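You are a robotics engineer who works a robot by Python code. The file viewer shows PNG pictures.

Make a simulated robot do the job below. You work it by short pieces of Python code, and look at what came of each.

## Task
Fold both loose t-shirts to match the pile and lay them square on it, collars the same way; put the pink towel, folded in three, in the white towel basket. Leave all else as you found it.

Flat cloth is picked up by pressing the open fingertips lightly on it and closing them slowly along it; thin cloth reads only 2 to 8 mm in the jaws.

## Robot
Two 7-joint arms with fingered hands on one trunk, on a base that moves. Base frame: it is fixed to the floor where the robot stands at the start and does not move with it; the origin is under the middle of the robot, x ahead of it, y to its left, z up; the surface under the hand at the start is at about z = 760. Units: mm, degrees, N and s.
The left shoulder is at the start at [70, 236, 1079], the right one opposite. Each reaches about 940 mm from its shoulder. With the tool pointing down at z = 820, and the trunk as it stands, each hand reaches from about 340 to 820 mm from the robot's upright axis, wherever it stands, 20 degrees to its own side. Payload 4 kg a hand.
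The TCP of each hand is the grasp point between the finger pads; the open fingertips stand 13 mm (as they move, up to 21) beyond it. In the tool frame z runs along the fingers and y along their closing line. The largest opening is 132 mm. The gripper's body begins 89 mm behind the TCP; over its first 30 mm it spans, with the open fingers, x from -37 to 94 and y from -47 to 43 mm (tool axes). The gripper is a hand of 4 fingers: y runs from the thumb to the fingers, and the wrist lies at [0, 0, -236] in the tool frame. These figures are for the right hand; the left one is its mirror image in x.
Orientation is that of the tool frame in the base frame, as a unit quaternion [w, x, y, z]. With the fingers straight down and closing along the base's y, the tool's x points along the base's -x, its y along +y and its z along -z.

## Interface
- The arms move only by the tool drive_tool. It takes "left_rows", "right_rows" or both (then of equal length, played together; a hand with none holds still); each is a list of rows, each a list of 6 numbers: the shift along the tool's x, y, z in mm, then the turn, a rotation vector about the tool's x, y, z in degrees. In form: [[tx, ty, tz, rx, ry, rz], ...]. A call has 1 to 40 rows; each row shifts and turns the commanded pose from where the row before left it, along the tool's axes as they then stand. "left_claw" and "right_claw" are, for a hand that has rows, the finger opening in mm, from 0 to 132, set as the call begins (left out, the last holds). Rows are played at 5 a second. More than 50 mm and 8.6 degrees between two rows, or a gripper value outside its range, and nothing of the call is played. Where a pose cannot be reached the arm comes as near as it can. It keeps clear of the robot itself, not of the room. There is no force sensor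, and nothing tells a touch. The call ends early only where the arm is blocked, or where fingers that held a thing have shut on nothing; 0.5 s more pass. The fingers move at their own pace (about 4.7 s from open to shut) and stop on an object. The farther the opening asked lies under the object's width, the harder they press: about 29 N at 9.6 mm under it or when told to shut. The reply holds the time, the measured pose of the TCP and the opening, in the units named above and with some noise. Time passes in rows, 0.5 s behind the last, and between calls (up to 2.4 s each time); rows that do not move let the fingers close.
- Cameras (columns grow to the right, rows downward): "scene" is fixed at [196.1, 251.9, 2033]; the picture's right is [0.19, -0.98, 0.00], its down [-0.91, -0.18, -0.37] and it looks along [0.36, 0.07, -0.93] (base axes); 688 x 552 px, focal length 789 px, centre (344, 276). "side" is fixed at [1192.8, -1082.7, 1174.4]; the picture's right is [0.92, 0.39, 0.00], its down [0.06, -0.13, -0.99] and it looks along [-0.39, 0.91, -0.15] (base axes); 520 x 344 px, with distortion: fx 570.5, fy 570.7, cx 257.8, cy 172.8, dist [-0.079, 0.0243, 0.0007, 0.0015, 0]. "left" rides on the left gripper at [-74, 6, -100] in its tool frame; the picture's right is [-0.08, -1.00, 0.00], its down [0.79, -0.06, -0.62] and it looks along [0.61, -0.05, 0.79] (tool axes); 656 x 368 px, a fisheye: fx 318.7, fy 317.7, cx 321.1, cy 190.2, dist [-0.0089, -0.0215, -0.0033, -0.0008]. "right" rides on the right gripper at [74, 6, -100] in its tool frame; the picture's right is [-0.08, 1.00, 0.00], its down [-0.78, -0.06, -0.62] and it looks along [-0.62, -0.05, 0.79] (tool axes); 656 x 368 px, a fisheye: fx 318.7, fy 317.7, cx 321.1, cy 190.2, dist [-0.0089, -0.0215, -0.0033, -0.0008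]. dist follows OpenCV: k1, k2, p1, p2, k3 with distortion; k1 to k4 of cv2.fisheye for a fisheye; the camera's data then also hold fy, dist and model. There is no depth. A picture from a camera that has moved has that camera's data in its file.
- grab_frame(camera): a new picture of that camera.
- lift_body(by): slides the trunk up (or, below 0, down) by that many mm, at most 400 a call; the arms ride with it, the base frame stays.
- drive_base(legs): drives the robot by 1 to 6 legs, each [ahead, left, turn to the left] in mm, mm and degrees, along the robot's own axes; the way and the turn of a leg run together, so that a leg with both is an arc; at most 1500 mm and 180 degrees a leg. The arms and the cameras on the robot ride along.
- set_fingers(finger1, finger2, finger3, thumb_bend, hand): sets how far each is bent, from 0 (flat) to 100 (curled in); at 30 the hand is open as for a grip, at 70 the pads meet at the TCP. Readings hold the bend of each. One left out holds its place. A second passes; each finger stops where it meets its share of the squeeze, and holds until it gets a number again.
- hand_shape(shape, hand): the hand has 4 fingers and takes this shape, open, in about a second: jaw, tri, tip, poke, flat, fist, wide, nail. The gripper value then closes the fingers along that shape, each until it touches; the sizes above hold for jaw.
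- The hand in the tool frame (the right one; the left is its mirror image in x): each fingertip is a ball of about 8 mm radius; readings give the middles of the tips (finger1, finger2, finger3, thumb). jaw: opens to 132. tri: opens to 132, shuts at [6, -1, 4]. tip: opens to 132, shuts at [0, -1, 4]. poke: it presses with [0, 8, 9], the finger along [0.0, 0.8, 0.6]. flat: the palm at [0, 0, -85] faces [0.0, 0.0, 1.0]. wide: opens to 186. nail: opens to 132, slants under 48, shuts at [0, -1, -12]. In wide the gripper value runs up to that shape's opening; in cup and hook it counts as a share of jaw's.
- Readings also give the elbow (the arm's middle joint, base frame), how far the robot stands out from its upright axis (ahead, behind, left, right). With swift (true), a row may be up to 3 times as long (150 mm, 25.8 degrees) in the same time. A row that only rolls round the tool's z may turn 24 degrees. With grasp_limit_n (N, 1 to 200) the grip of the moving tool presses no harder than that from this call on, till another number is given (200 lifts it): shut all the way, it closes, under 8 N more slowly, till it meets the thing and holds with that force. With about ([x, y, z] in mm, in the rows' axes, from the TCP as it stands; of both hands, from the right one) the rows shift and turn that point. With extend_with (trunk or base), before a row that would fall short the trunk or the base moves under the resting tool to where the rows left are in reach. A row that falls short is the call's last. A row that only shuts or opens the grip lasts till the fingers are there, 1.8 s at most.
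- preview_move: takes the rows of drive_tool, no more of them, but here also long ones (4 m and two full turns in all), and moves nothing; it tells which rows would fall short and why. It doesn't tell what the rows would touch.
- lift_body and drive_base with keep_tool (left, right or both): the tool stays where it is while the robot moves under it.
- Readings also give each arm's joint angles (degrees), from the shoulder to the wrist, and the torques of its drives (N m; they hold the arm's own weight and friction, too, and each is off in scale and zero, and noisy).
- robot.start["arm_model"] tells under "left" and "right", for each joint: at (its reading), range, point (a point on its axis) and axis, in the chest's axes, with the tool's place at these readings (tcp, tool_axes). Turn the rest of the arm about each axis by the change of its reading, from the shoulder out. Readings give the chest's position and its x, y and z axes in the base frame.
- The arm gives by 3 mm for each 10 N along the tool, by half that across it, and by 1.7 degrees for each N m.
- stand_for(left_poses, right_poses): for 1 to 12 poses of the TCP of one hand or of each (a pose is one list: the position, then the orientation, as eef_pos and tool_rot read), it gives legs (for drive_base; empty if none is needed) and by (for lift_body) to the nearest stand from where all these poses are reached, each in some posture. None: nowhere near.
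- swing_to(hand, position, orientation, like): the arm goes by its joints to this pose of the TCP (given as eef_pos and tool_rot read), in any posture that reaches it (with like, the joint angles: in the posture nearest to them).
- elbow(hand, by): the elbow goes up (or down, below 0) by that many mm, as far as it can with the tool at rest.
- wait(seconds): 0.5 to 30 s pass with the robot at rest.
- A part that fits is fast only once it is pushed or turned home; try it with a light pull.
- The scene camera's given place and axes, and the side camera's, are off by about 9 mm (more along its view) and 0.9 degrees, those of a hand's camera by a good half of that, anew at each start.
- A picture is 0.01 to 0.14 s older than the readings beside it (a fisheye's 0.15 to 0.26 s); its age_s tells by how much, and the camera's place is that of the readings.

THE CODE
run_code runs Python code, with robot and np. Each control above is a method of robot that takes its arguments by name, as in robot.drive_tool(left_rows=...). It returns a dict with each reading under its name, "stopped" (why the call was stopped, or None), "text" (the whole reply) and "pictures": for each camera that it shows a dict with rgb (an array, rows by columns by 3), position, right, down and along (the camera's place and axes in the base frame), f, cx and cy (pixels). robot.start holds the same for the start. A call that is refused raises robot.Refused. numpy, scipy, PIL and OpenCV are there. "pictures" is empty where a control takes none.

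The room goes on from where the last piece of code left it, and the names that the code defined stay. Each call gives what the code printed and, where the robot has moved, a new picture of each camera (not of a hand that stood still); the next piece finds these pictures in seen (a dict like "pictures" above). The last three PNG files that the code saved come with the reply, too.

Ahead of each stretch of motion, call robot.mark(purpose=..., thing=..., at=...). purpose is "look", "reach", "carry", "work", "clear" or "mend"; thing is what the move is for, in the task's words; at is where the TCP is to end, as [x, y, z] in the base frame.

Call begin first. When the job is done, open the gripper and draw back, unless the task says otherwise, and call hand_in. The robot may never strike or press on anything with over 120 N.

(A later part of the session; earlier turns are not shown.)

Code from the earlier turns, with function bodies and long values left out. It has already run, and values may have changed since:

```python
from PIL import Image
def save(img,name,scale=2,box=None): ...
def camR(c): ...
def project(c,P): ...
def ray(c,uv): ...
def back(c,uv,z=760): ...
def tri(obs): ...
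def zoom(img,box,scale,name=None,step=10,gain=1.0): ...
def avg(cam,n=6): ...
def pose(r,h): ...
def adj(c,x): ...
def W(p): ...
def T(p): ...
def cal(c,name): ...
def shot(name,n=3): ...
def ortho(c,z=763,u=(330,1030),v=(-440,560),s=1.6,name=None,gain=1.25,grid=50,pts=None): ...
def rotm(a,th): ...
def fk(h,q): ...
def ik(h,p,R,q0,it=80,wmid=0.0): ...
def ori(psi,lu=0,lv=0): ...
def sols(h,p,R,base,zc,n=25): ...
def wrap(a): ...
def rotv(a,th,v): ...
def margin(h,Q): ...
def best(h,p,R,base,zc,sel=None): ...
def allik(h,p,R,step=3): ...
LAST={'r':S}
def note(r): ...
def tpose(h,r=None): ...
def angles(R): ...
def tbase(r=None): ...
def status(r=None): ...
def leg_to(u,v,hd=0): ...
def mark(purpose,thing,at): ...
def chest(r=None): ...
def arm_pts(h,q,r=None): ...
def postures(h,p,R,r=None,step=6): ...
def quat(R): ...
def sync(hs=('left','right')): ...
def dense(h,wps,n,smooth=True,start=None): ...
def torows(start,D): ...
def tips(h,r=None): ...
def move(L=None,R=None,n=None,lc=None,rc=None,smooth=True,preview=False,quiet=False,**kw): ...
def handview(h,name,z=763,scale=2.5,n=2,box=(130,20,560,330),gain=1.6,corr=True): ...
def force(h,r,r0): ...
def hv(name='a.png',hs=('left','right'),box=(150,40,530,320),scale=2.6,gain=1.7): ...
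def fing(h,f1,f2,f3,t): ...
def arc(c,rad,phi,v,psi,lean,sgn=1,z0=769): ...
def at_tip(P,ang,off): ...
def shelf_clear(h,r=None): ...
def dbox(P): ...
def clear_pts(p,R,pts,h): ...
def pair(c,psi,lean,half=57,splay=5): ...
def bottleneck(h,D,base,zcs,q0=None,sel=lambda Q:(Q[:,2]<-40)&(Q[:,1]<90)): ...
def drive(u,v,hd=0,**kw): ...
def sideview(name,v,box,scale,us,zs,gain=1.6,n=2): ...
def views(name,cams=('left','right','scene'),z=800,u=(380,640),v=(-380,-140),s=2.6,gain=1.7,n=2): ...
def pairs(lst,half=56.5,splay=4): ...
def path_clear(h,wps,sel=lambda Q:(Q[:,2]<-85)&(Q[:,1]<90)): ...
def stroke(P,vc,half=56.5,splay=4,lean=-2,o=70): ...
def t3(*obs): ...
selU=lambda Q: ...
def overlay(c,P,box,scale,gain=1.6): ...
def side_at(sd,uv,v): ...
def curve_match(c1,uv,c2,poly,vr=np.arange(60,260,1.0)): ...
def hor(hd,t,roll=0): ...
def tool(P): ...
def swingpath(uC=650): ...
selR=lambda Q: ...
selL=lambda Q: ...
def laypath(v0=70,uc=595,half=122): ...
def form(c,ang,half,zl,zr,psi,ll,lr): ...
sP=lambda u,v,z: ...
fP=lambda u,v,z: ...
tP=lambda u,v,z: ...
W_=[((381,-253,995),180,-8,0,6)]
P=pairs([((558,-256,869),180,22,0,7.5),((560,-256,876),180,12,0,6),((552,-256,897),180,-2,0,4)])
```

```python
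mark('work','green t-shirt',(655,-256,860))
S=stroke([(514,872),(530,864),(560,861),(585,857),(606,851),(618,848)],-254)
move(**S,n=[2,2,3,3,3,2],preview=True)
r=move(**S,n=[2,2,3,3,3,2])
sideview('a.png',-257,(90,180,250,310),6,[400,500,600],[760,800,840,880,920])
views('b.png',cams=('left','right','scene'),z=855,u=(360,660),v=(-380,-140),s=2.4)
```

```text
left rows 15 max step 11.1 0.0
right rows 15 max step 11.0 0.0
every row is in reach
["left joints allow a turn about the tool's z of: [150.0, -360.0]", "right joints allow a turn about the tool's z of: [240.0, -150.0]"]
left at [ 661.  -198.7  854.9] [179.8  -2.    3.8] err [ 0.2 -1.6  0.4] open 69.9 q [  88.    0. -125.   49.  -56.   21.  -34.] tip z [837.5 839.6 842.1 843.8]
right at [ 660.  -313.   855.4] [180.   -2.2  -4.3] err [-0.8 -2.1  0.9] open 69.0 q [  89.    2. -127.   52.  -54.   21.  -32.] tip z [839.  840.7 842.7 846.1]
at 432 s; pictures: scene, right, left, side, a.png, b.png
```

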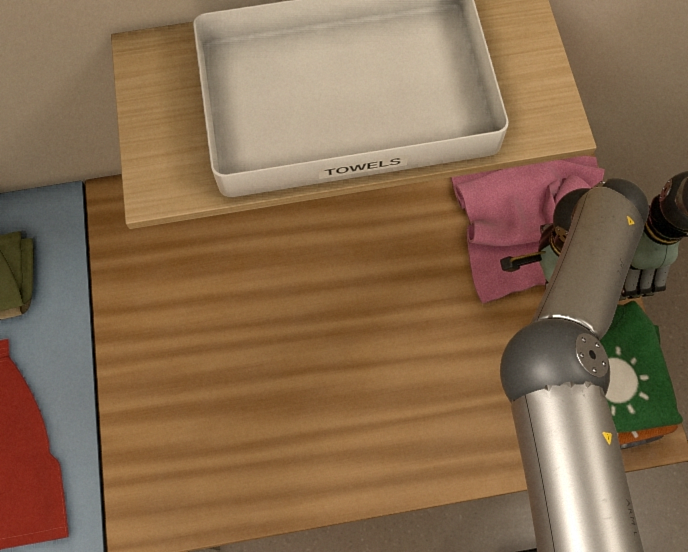

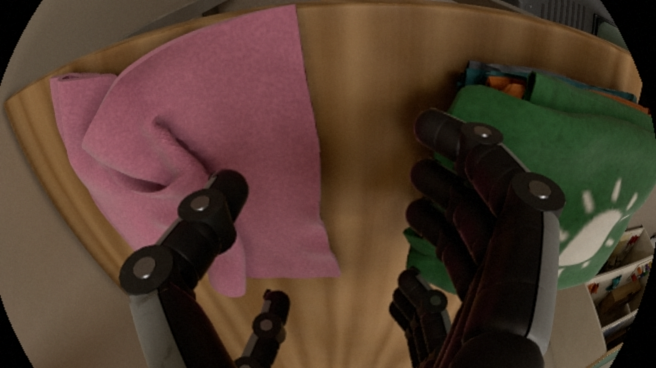

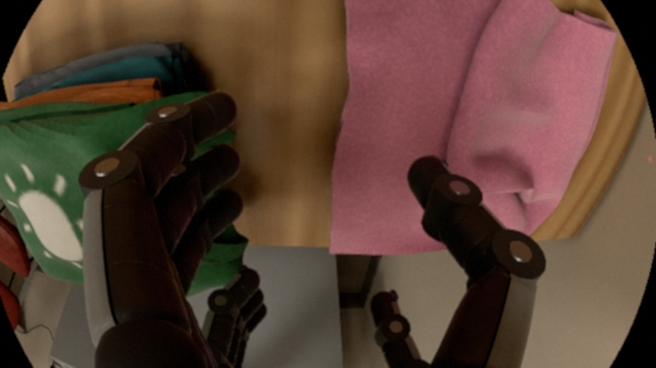

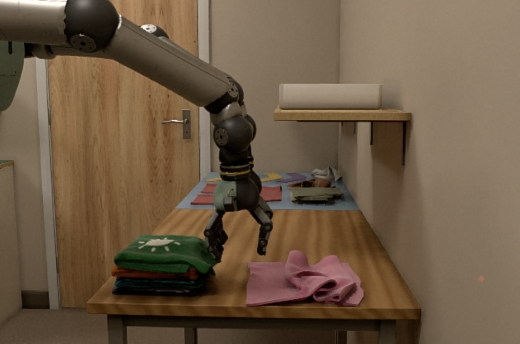

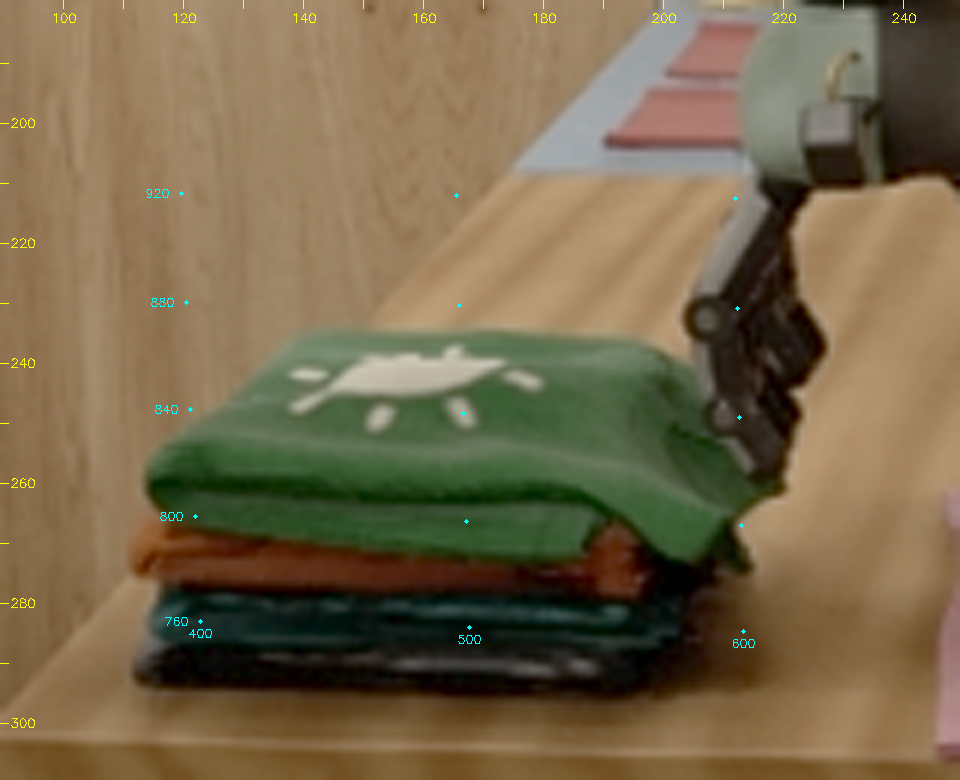

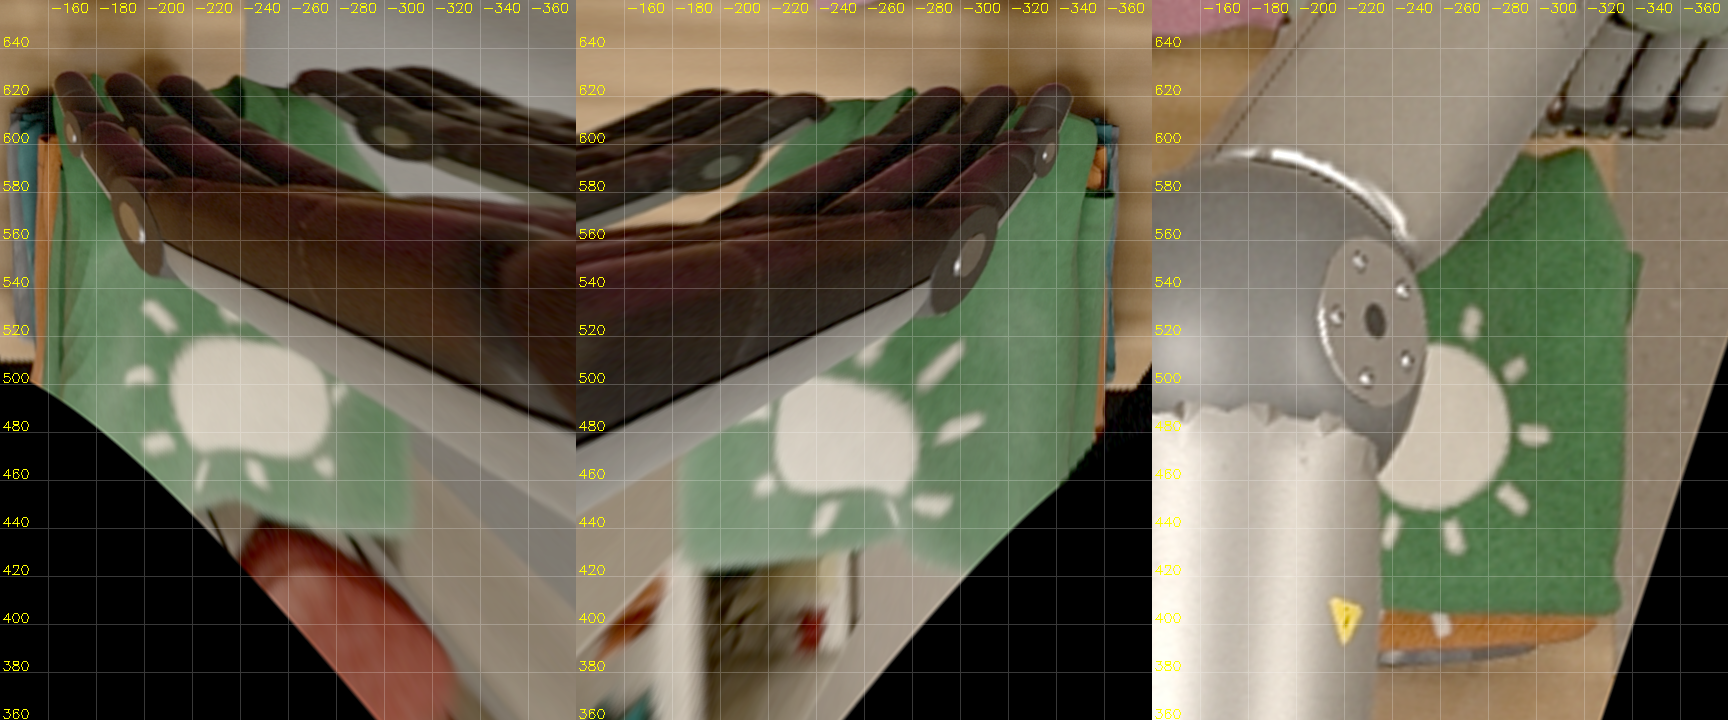

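```python
mark('reach','green t-shirt',(490,-256,905))
S=stroke([(625,875),(600,905),(520,915),(450,905)],-254)
r=move(**S,n=[2,3,4,4])
sideview('a.png',-257,(90,180,250,310),6,[400,500,600],[760,800,840,880,920])
views('b.png',cams=('left','right','scene'),z=850,u=(360,660),v=(-380,-140),s=2.4)
```

```text
["left joints allow a turn about the tool's z of: [180.0, -190.0]", "right joints allow a turn about the tool's z of: [190.0, -170.0]"]
left at [ 492.  -198.3  911.9] [179.8  -2.    3.8] err [-0.8 -1.2  0.4] open 69.9 q [  96.   19. -115.  102.  -62.   -1.   -8.] tip z [894.5 896.6 899.1 900.8]
right at [ 492.2 -312.7  911.4] [180.   -2.   -4.2] err [-0.6 -1.8 -0.1] open 69.0 q [  98.   20. -118.  103.  -59.    0.   -8.] tip z [895.2 896.8 898.8 901.9]
at 436 s; pictures: scene, right, left, side, a.png, b.png
```

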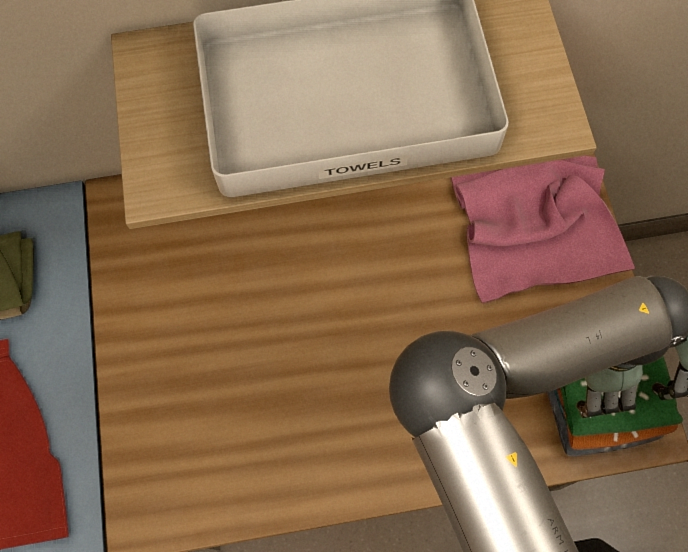

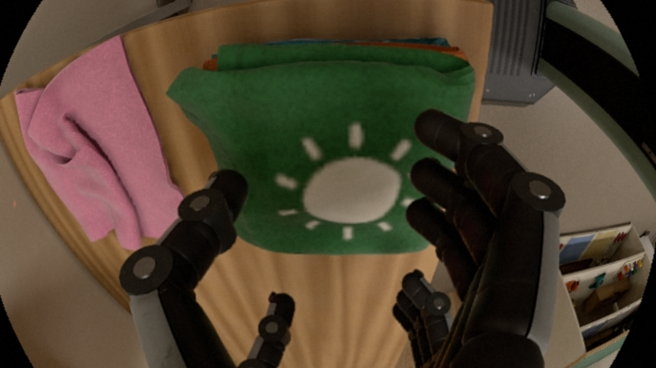

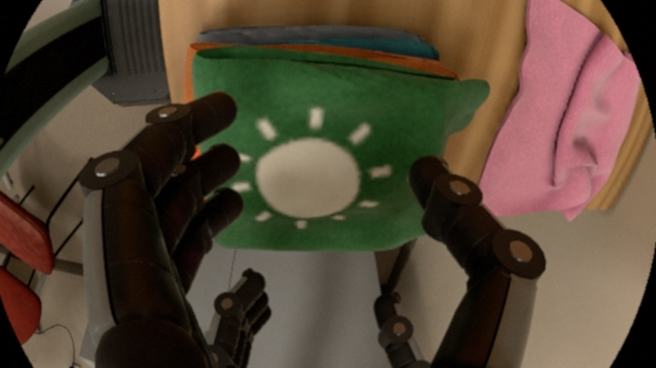

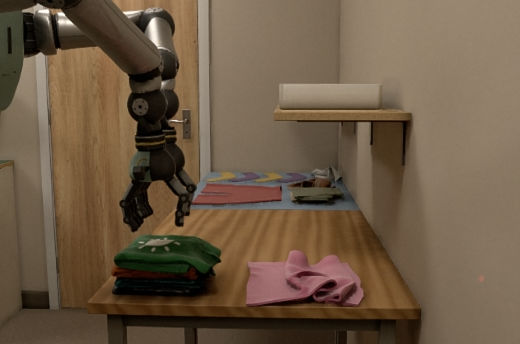

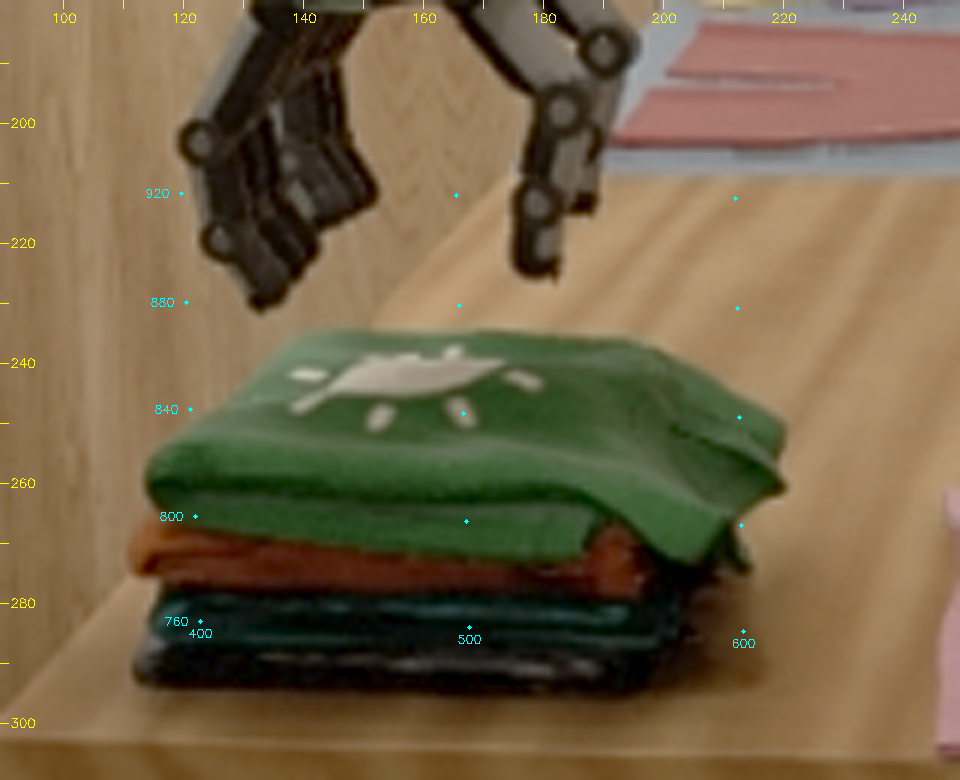

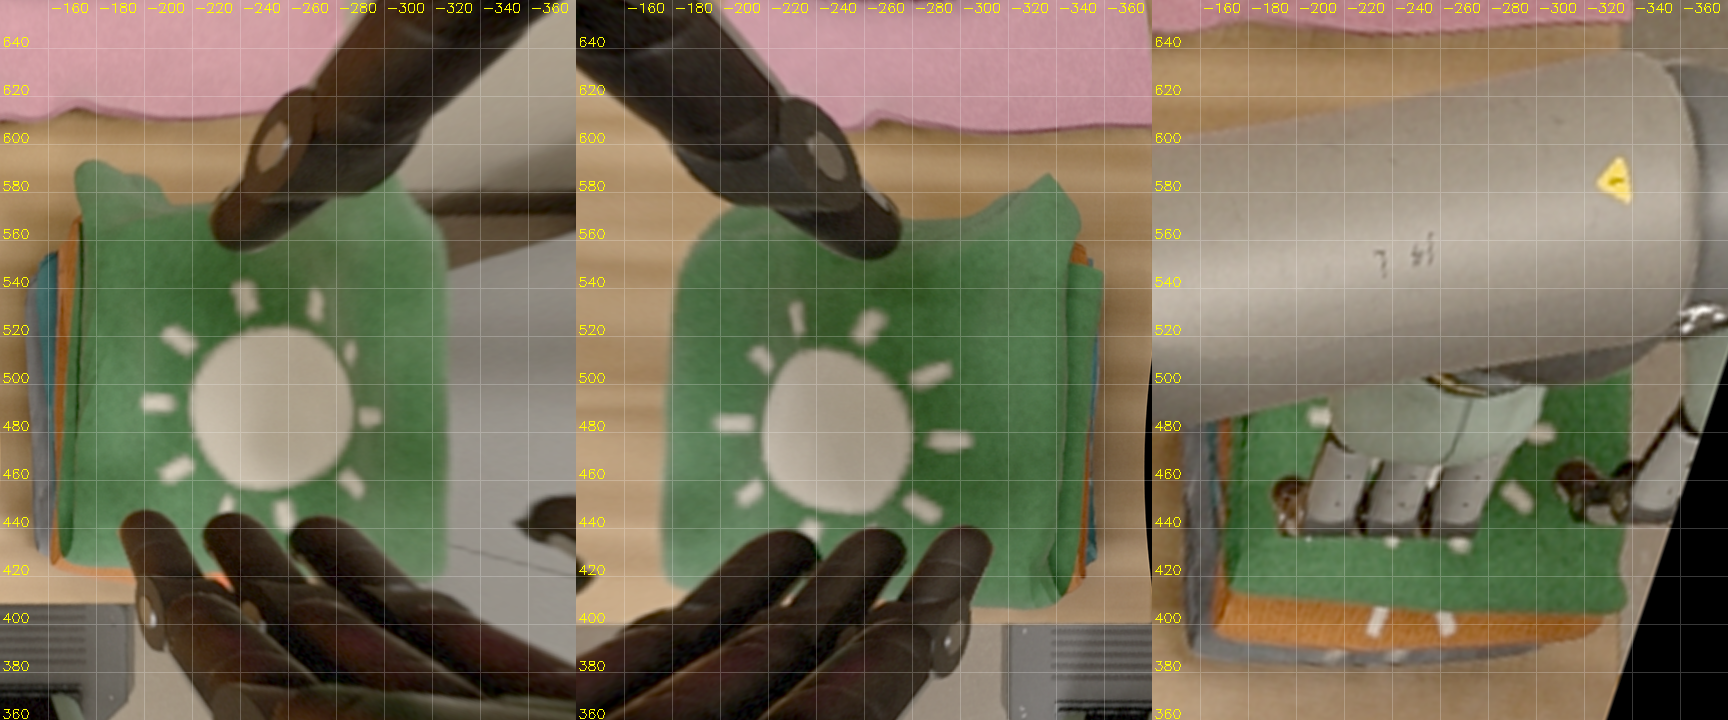

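```python
mark('work','green t-shirt',(472,-256,851))
r0=LAST['r']
S=stroke([(456,868),(457,845)],-254,lean=0.5)
r=move(**S,n=[3,3])
print(force('left',r,r0),force('right',r,r0))
sideview('c.png',-257,(90,180,250,310),6,[400,500,600],[760,800,840,880,920])
S=stroke([(431,845)],-254,lean=0.5)
r=move(**S,n=[6])
sideview('a.png',-257,(90,180,250,310),6,[400,500,600],[760,800,840,880,920])
views('b.png',cams=('left','right','scene'),z=845,u=(360,660),v=(-380,-140),s=2.4)
```

```text
["left joints allow a turn about the tool's z of: [170.0, -200.0]", "right joints allow a turn about the tool's z of: [200.0, -170.0]"]
left at [ 499.9 -198.5  850. ] [179.7   0.6   3.8] err [-0.2 -1.3  0.4] open 69.9 q [  90.   16. -118.   92.  -58.   -0.  -14.] tip z [834.5 836.7 839.  837. ]
right at [ 499.3 -312.8  849.5] [-179.9    0.5   -4.1] err [-0.7 -2.  -0.1] open 69.0 q [  92.   16. -122.   94.  -55.    1.  -13.] tip z [835.2 836.7 838.7 838.1]
[ 1.9 -1.2 -2.7] [ 1.4  1.5 -2.6]
["left joints allow a turn about the tool's z of: [170.0, -190.0]", "right joints allow a turn about the tool's z of: [190.0, -170.0]"]
left at [ 474.  -198.2  850.5] [179.9   0.5   3.9] err [-0.1 -1.   0.9] open 70.1 q [  90.   18. -119.   98.  -58.   -3.  -11.] tip z [834.9 837.1 839.5 837.5]
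right at [ 473.7 -313.1  849.7] [-179.9    0.4   -4.1] err [-0.3 -2.3  0.1] open 69.0 q [  92.   18. -122.   99.  -55.   -2.  -10.] tip z [835.2 836.8 838.8 838.4]
at 439 s; pictures: scene, right, left, side, c.png, a.png, b.png
```

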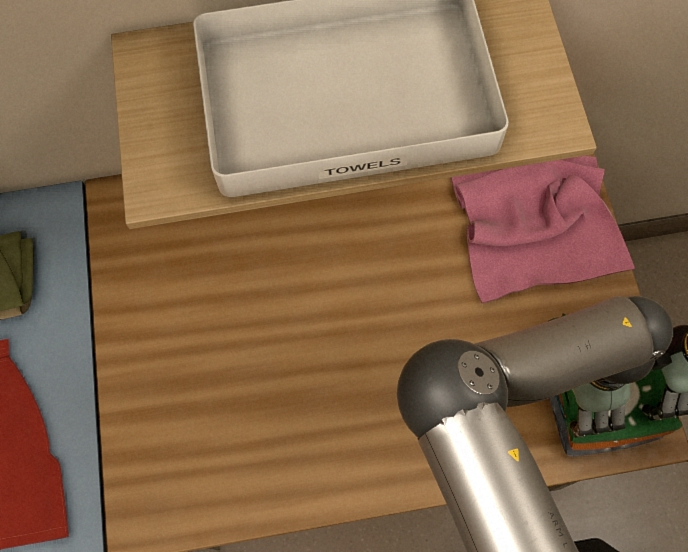

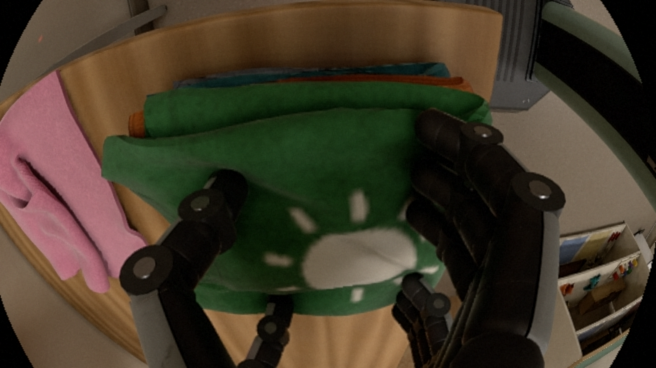

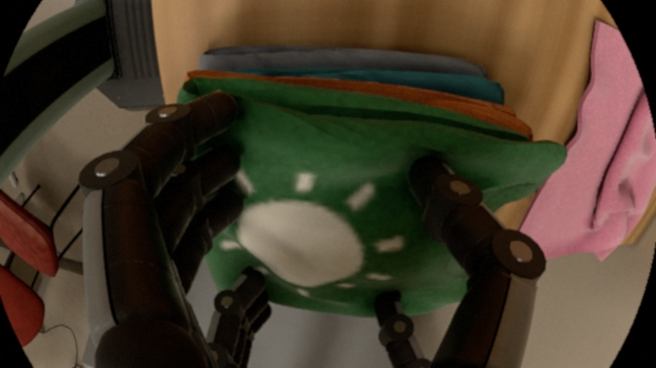

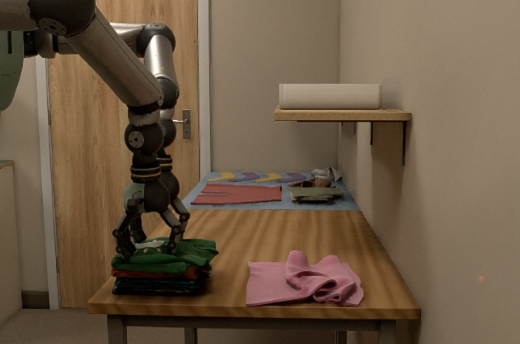

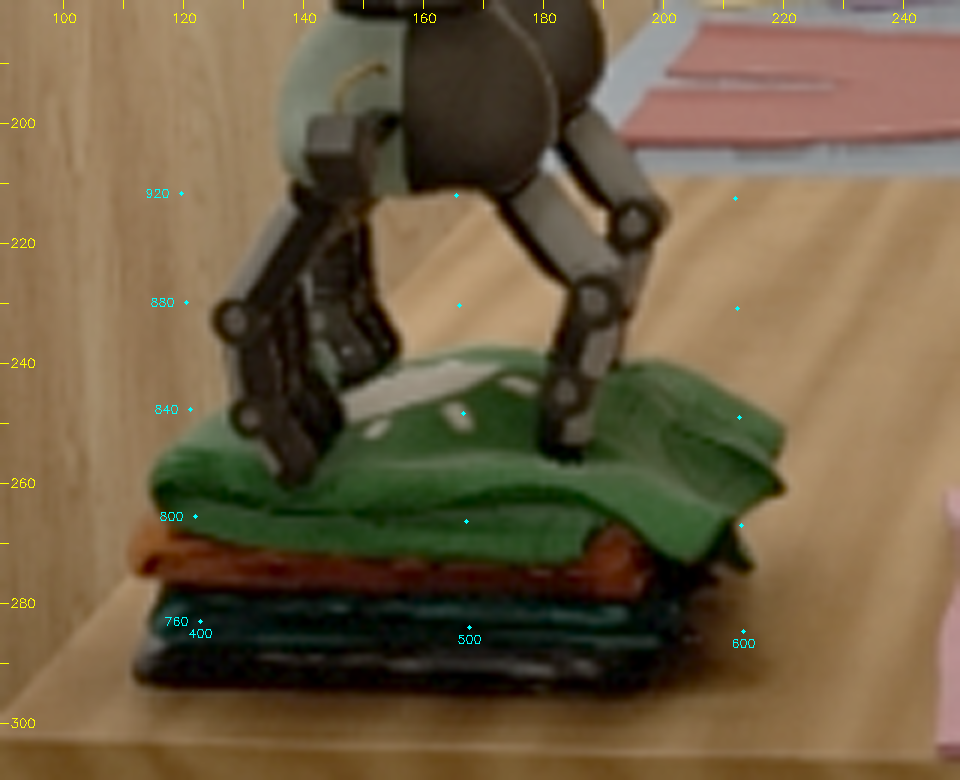

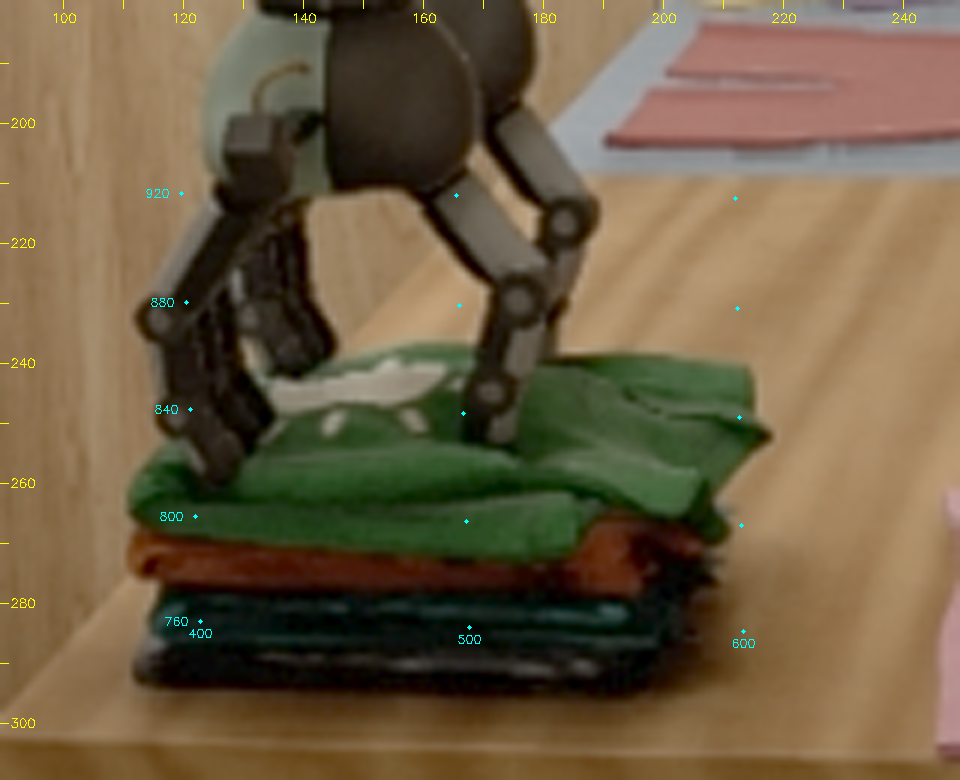

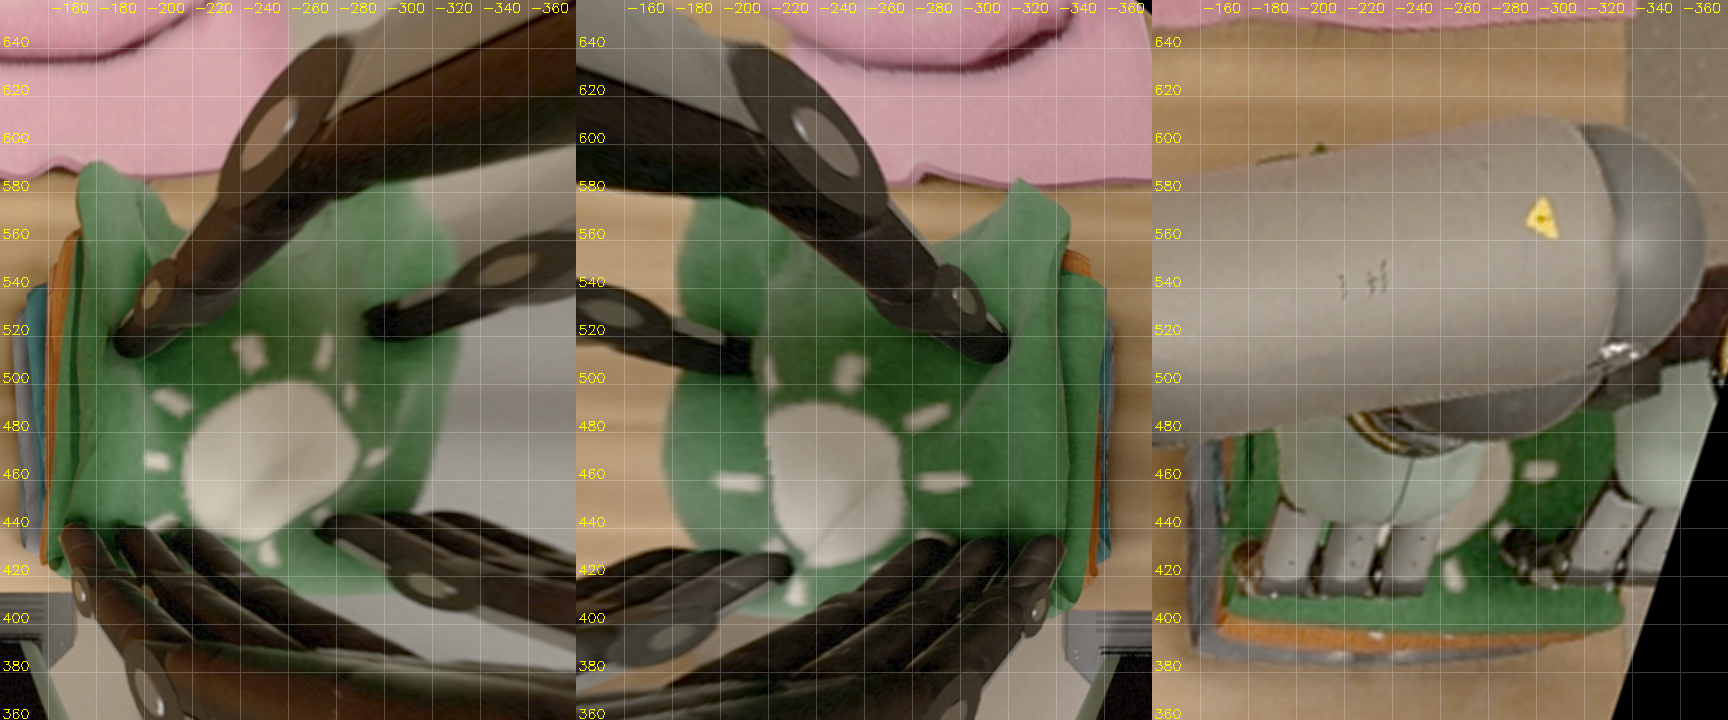

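```python
S=stroke([(422,845)],-254,lean=0.5)
r=move(**S,n=[3],quiet=True)
mark('clear','green t-shirt',(520,-256,960))
S=stroke([(422,870),(440,920),(480,955)],-254,lean=0.5)
r=move(**S,n=[3,3,3])
sideview('a.png',-257,(90,180,250,310),6,[400,500,600],[760,800,840,880,920])
views('b.png',cams=('left','right','scene'),z=845,u=(360,660),v=(-380,-140),s=2.4)
```

```text
["left joints allow a turn about the tool's z of: [170.0, -190.0]", "right joints allow a turn about the tool's z of: [190.0, -170.0]"]
["left joints allow a turn about the tool's z of: [170.0, -190.0]", "right joints allow a turn about the tool's z of: [190.0, -170.0]"]
left at [ 523.1 -199.1  960.5] [179.9   0.7   4. ] err [ 0.  -2.   0.9] open 70.1 q [ 100.   18. -113.   96.  -66.    9.  -12.] tip z [945.  947.3 949.7 947.4]
right at [ 523.2 -313.4  959.8] [-179.9    0.5   -4.1] err [ 0.1 -2.6  0.2] open 69.0 q [ 103.   19. -117.   97.  -62.   11.  -12.] tip z [945.5 947.  949.  948.4]
at 443 s; pictures: scene, right, left, side, a.png, b.png
```

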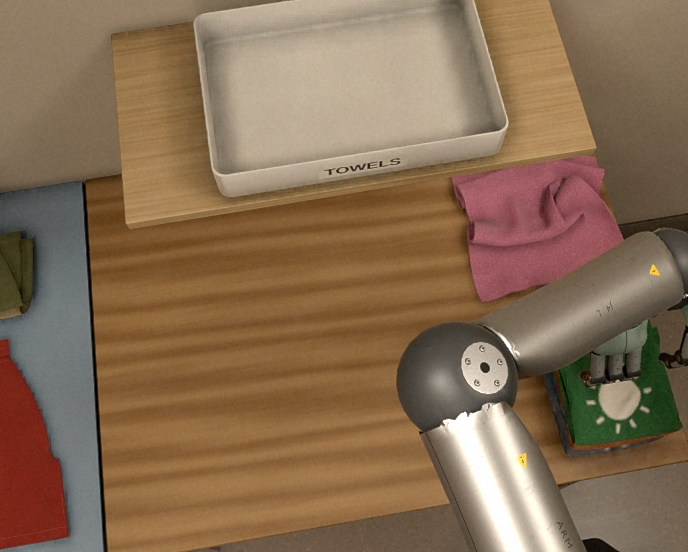

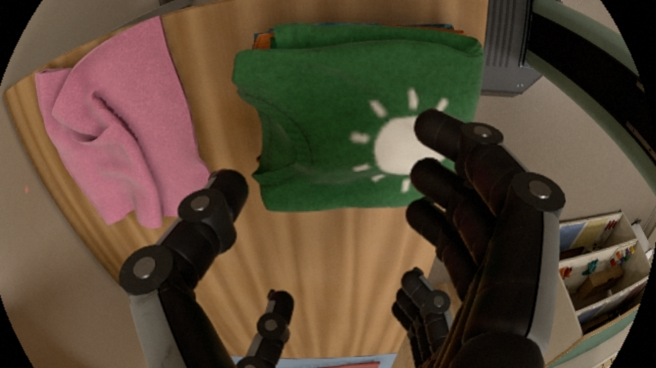

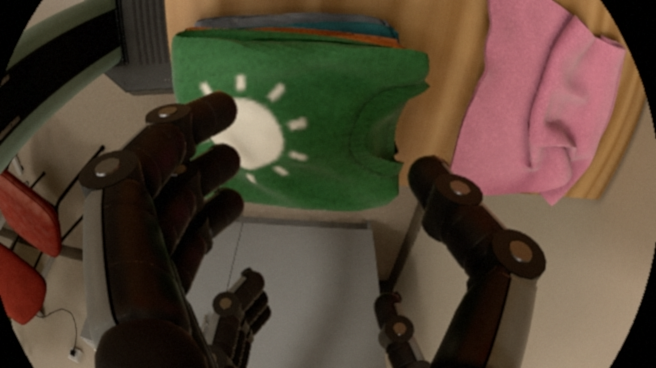

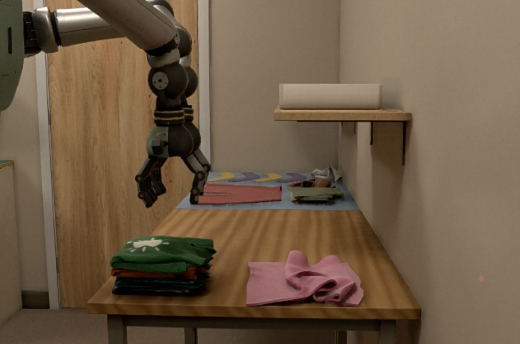

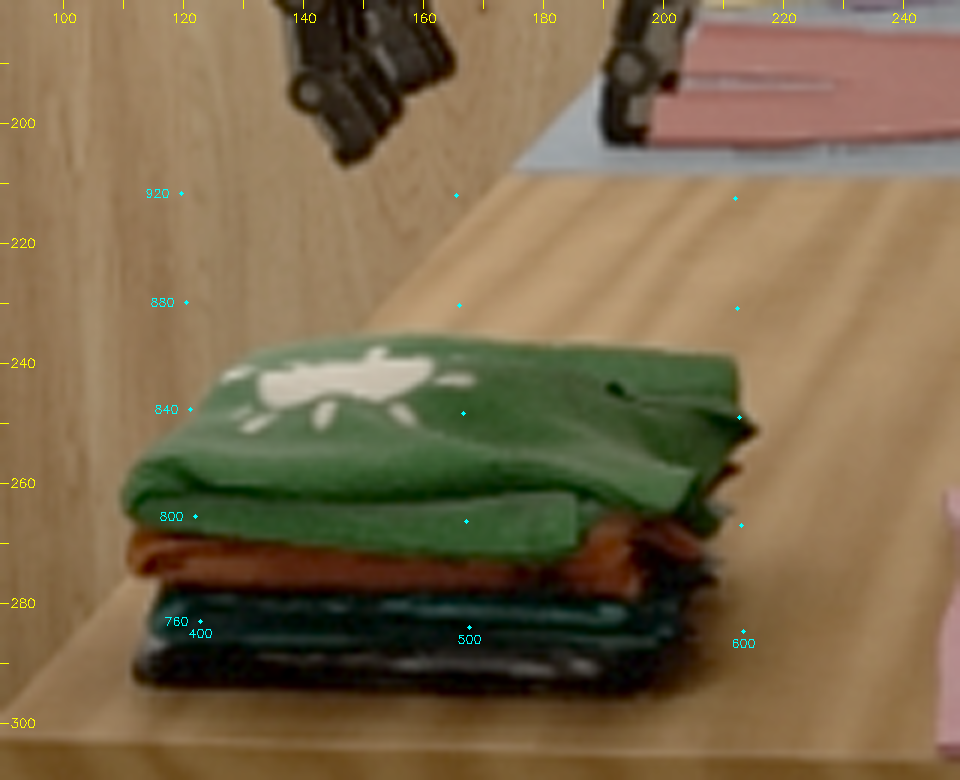

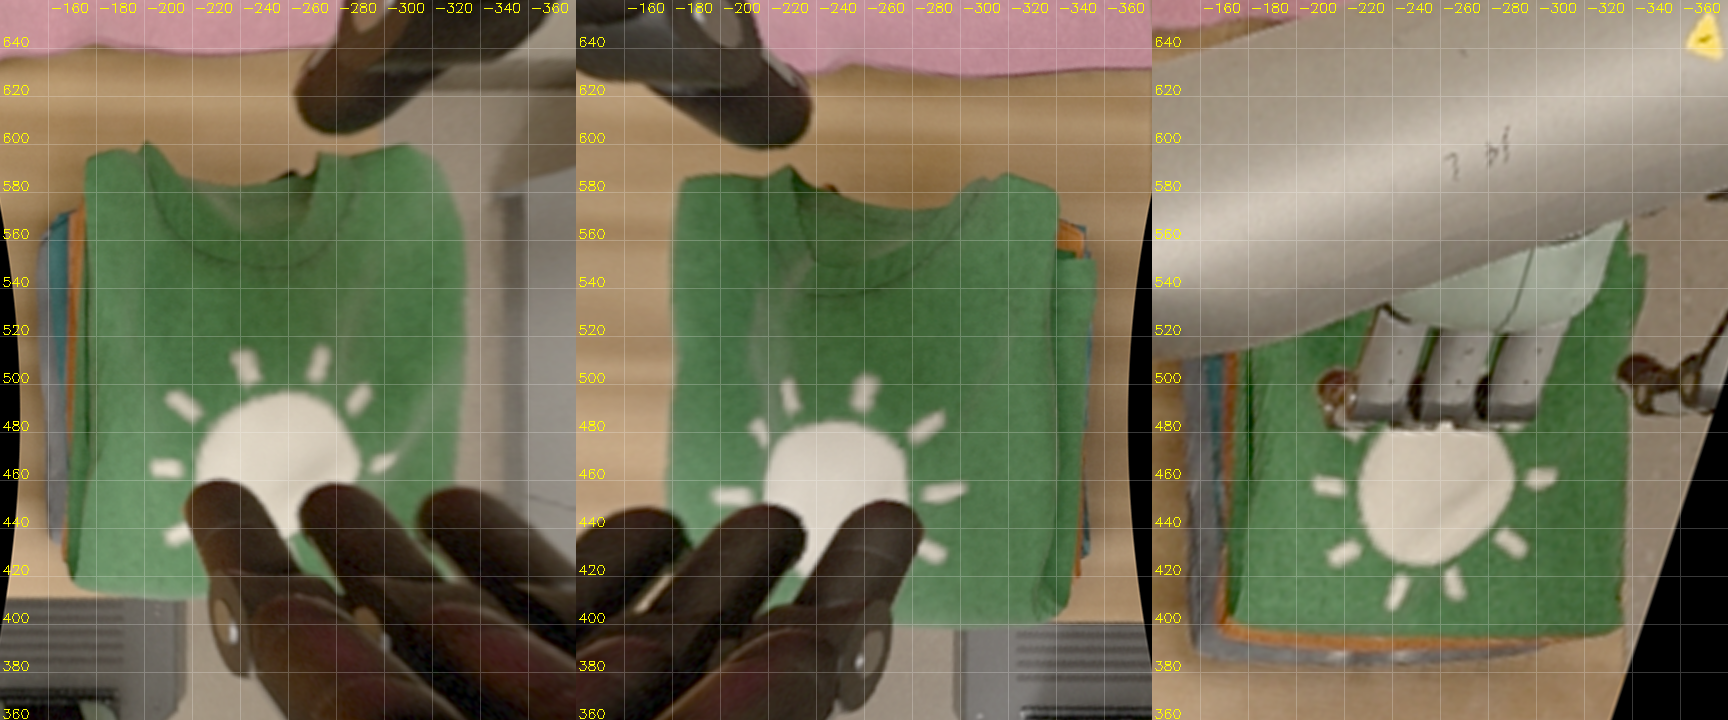

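```python
sd=shot('side',6); sc=shot('scene',6); L_=shot('left',4); R_=shot('right',4)
zoom(sd['rgb'],(235,235,375,315),12,'a.png',gain=1.5)
zoom(sc['rgb'],(440,145,640,310),6,'b.png',gain=1.6)
a=zoom(L_['rgb'],(440,0,640,220),4,None,gain=1.6); b=zoom(R_['rgb'],(20,5,220,225),4,None,gain=1.6)
Image.fromarray(np.hstack([a,b])).save('c.png')
```

```text
at 443 s; pictures: a.png, b.png, c.png
```

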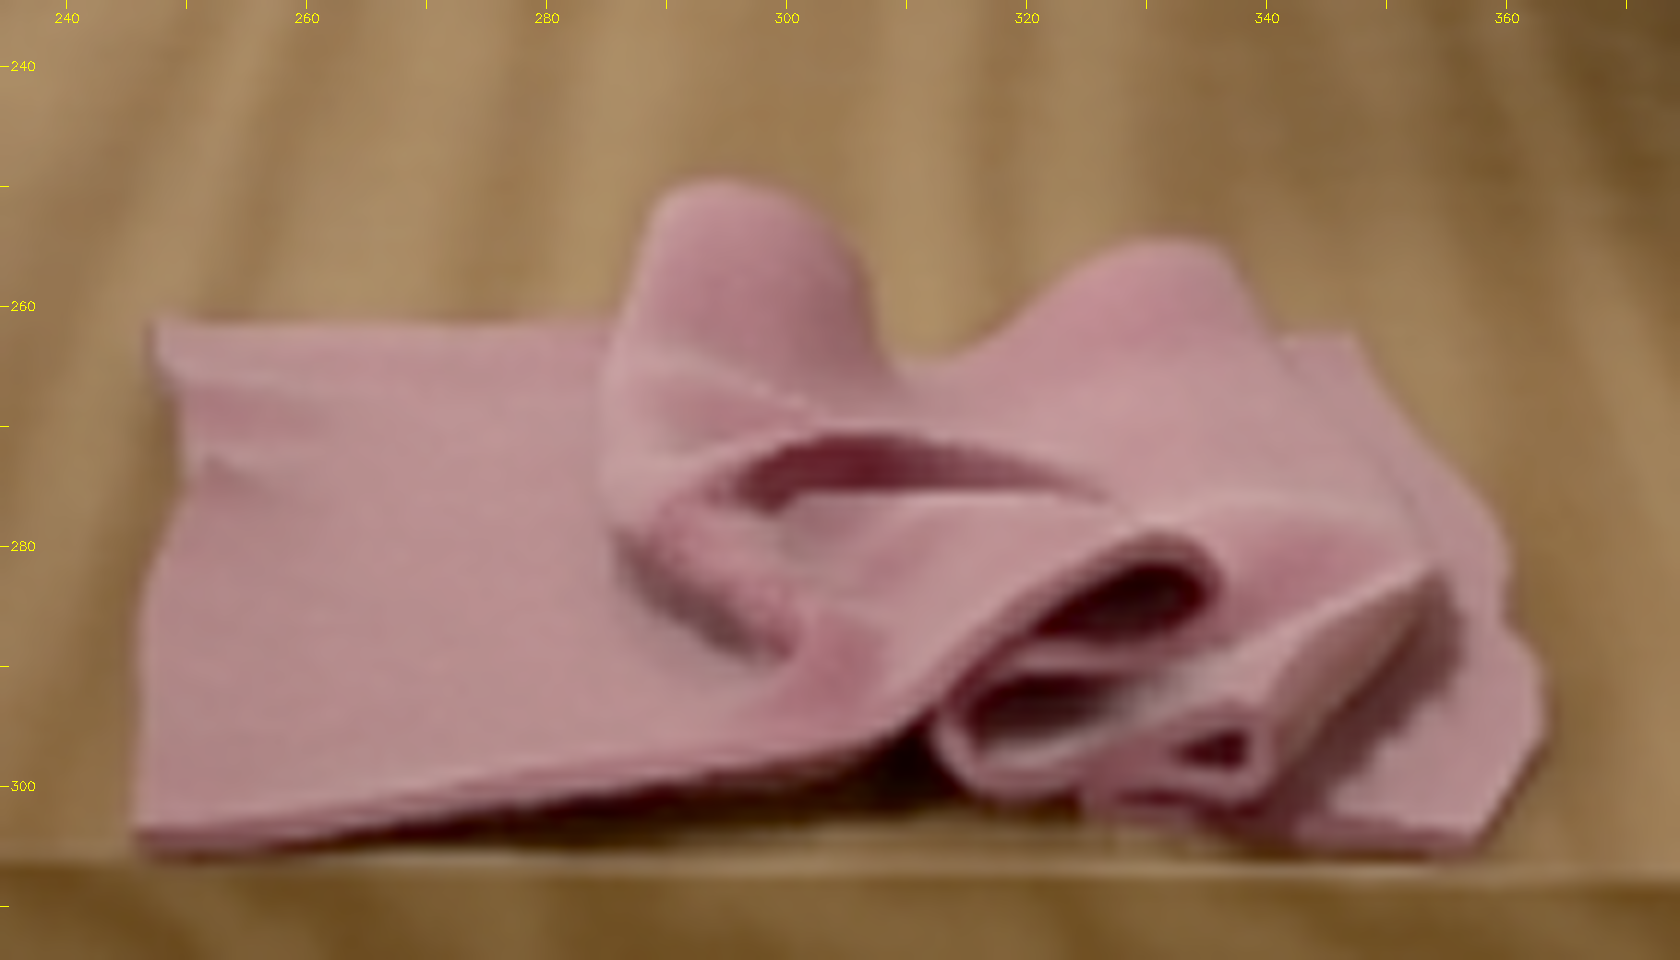

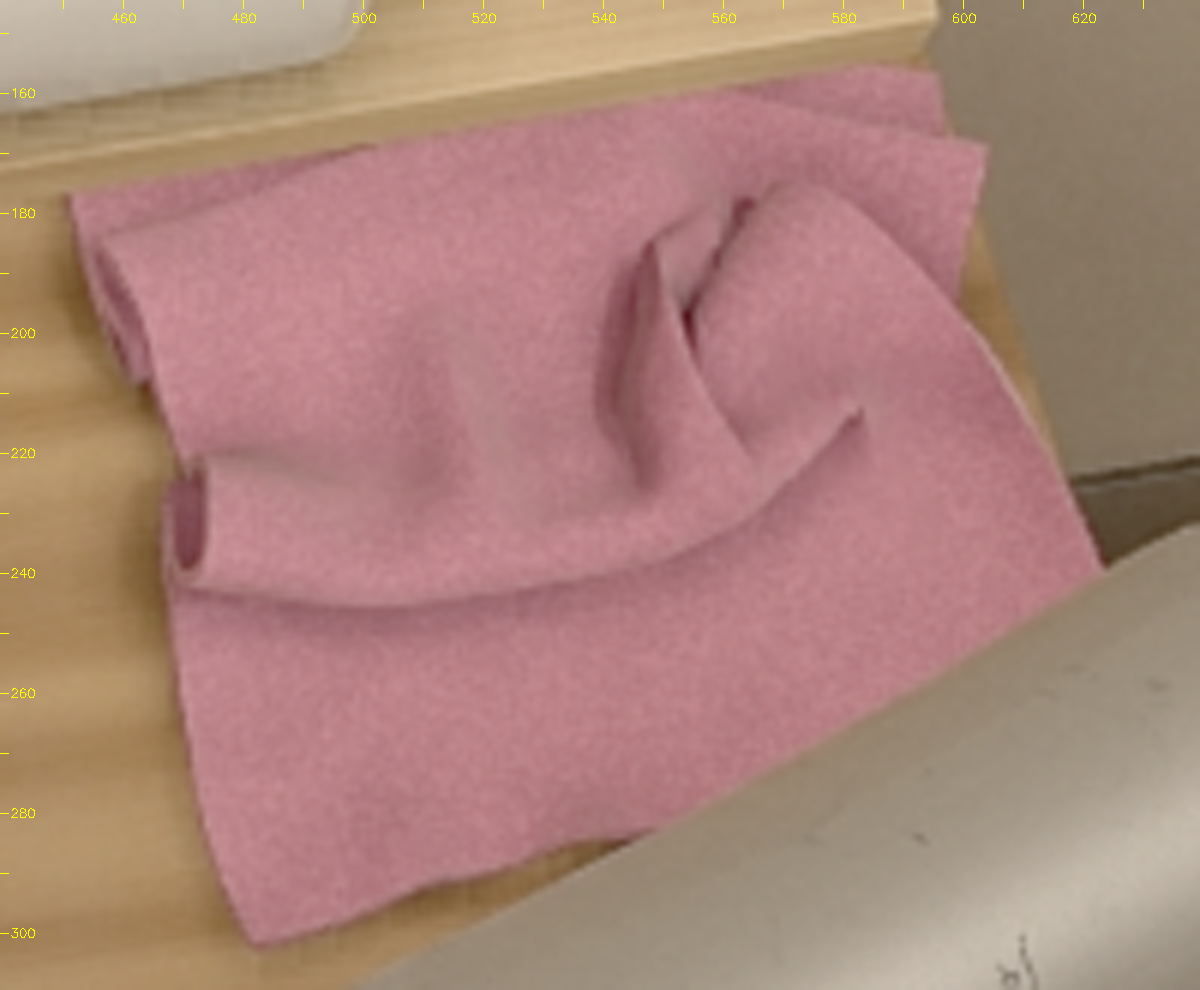

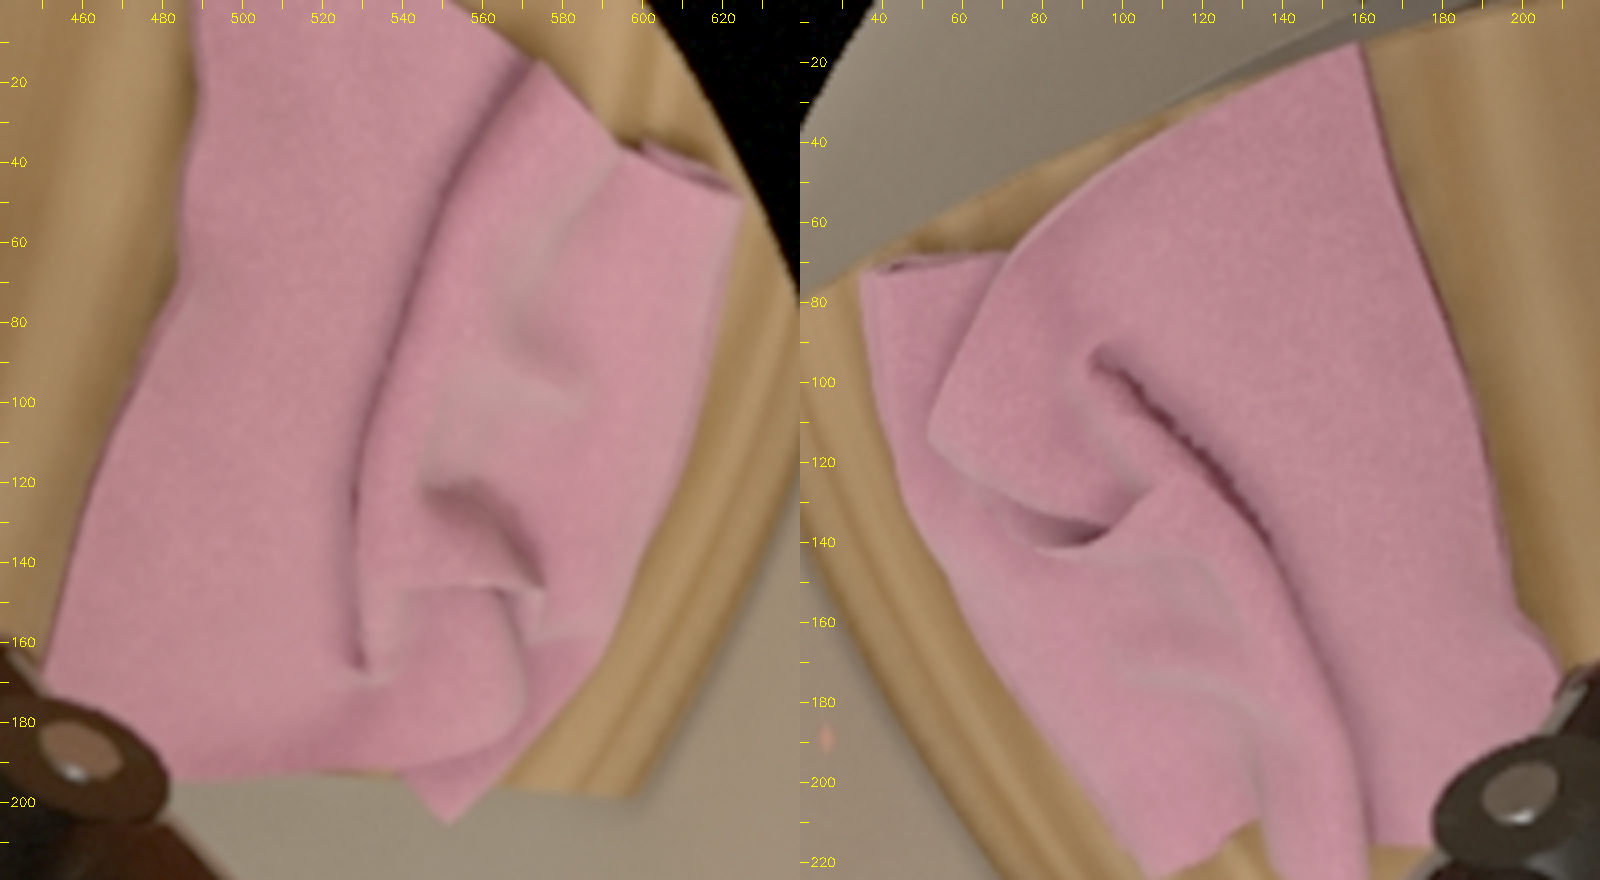

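```python
Image.fromarray(np.hstack([ortho(c,z=764,u=(600,960),v=(-420,-60),s=1.8,gain=1.6,grid=20) for c in (L_,R_,sc)])).save('a.png')
print(t3((sc,(482.5,302.5)),(sd,(247.2,261.3))))
print(t3((R_,(159.5,14.5)),(sd,(245.8,304.3))))
print(LAST['r']['text'])
```

```text
(array([ 663.1, -108.9,  768.1]), array([0.6, 0.6]))
(array([ 677. , -373.7,  761.3]), array([1.9, 1.9]))
t: 443.0
left_eef_pos: [559.6, -9.2, 960.5]
left_tool_rot: [0.025, 0.818, -0.575, 0.025]
left_opening: 70.1
left_shape: jaw
left_bend: [49.0, 49.0, 49.0, 48.0]
left_fingertips: [[-22.1, 43.2, 6.5], [0.3, 43.3, 5.8], [23.0, 42.3, 4.9], [-0.1, -43.6, 4.6]]
left_joint angles: [100.5, 18.4, -112.9, 95.9, -65.7, 9.2, -12.5]
left_joint torques: [19.83, 0.74, 9.31, -1.85, -0.15, -0.14, -0.03]
left_elbow: [360.1, 200.0, 1369.0]
right_eef_pos: [598.6, -116.6, 959.8]
right_tool_rot: [-0.017, 0.819, -0.573, -0.032]
right_opening: 69.0
right_shape: jaw
right_bend: [49.0, 49.0, 49.0, 49.0]
right_fingertips: [[22.7, 41.9, 5.1], [0.7, 43.0, 5.1], [-23.0, 43.0, 4.8], [0.0, -44.2, 3.0]]
right_joint angles: [103.1, 18.8, -116.8, 97.4, -62.1, 10.6, -11.8]
right_joint torques: [22.55, -1.12, 9.47, -0.45, 0.14, 0.15, 0.26]
right_elbow: [574.0, -400.8, 1382.1]
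left joints allow a turn about the tool's z of: [170.0, -190.0]
right joints allow a turn about the tool's z of: [190.0, -170.0]
trunk travel left (down, up): [-798.0, 142.0]
robot x, y, heading: [85.6, -235.9, 19.5]
stands out: [600.0, 290.0, 390.0, 400.0]
chest position: [92.1, -234.4, 1318.8]
chest axes: [[0.9406, 0.3396, -0.0045], [-0.3396, 0.9406, -0.0001], [0.0042, 0.0016, 1.0]]
at 443 s; pictures: a.png
```

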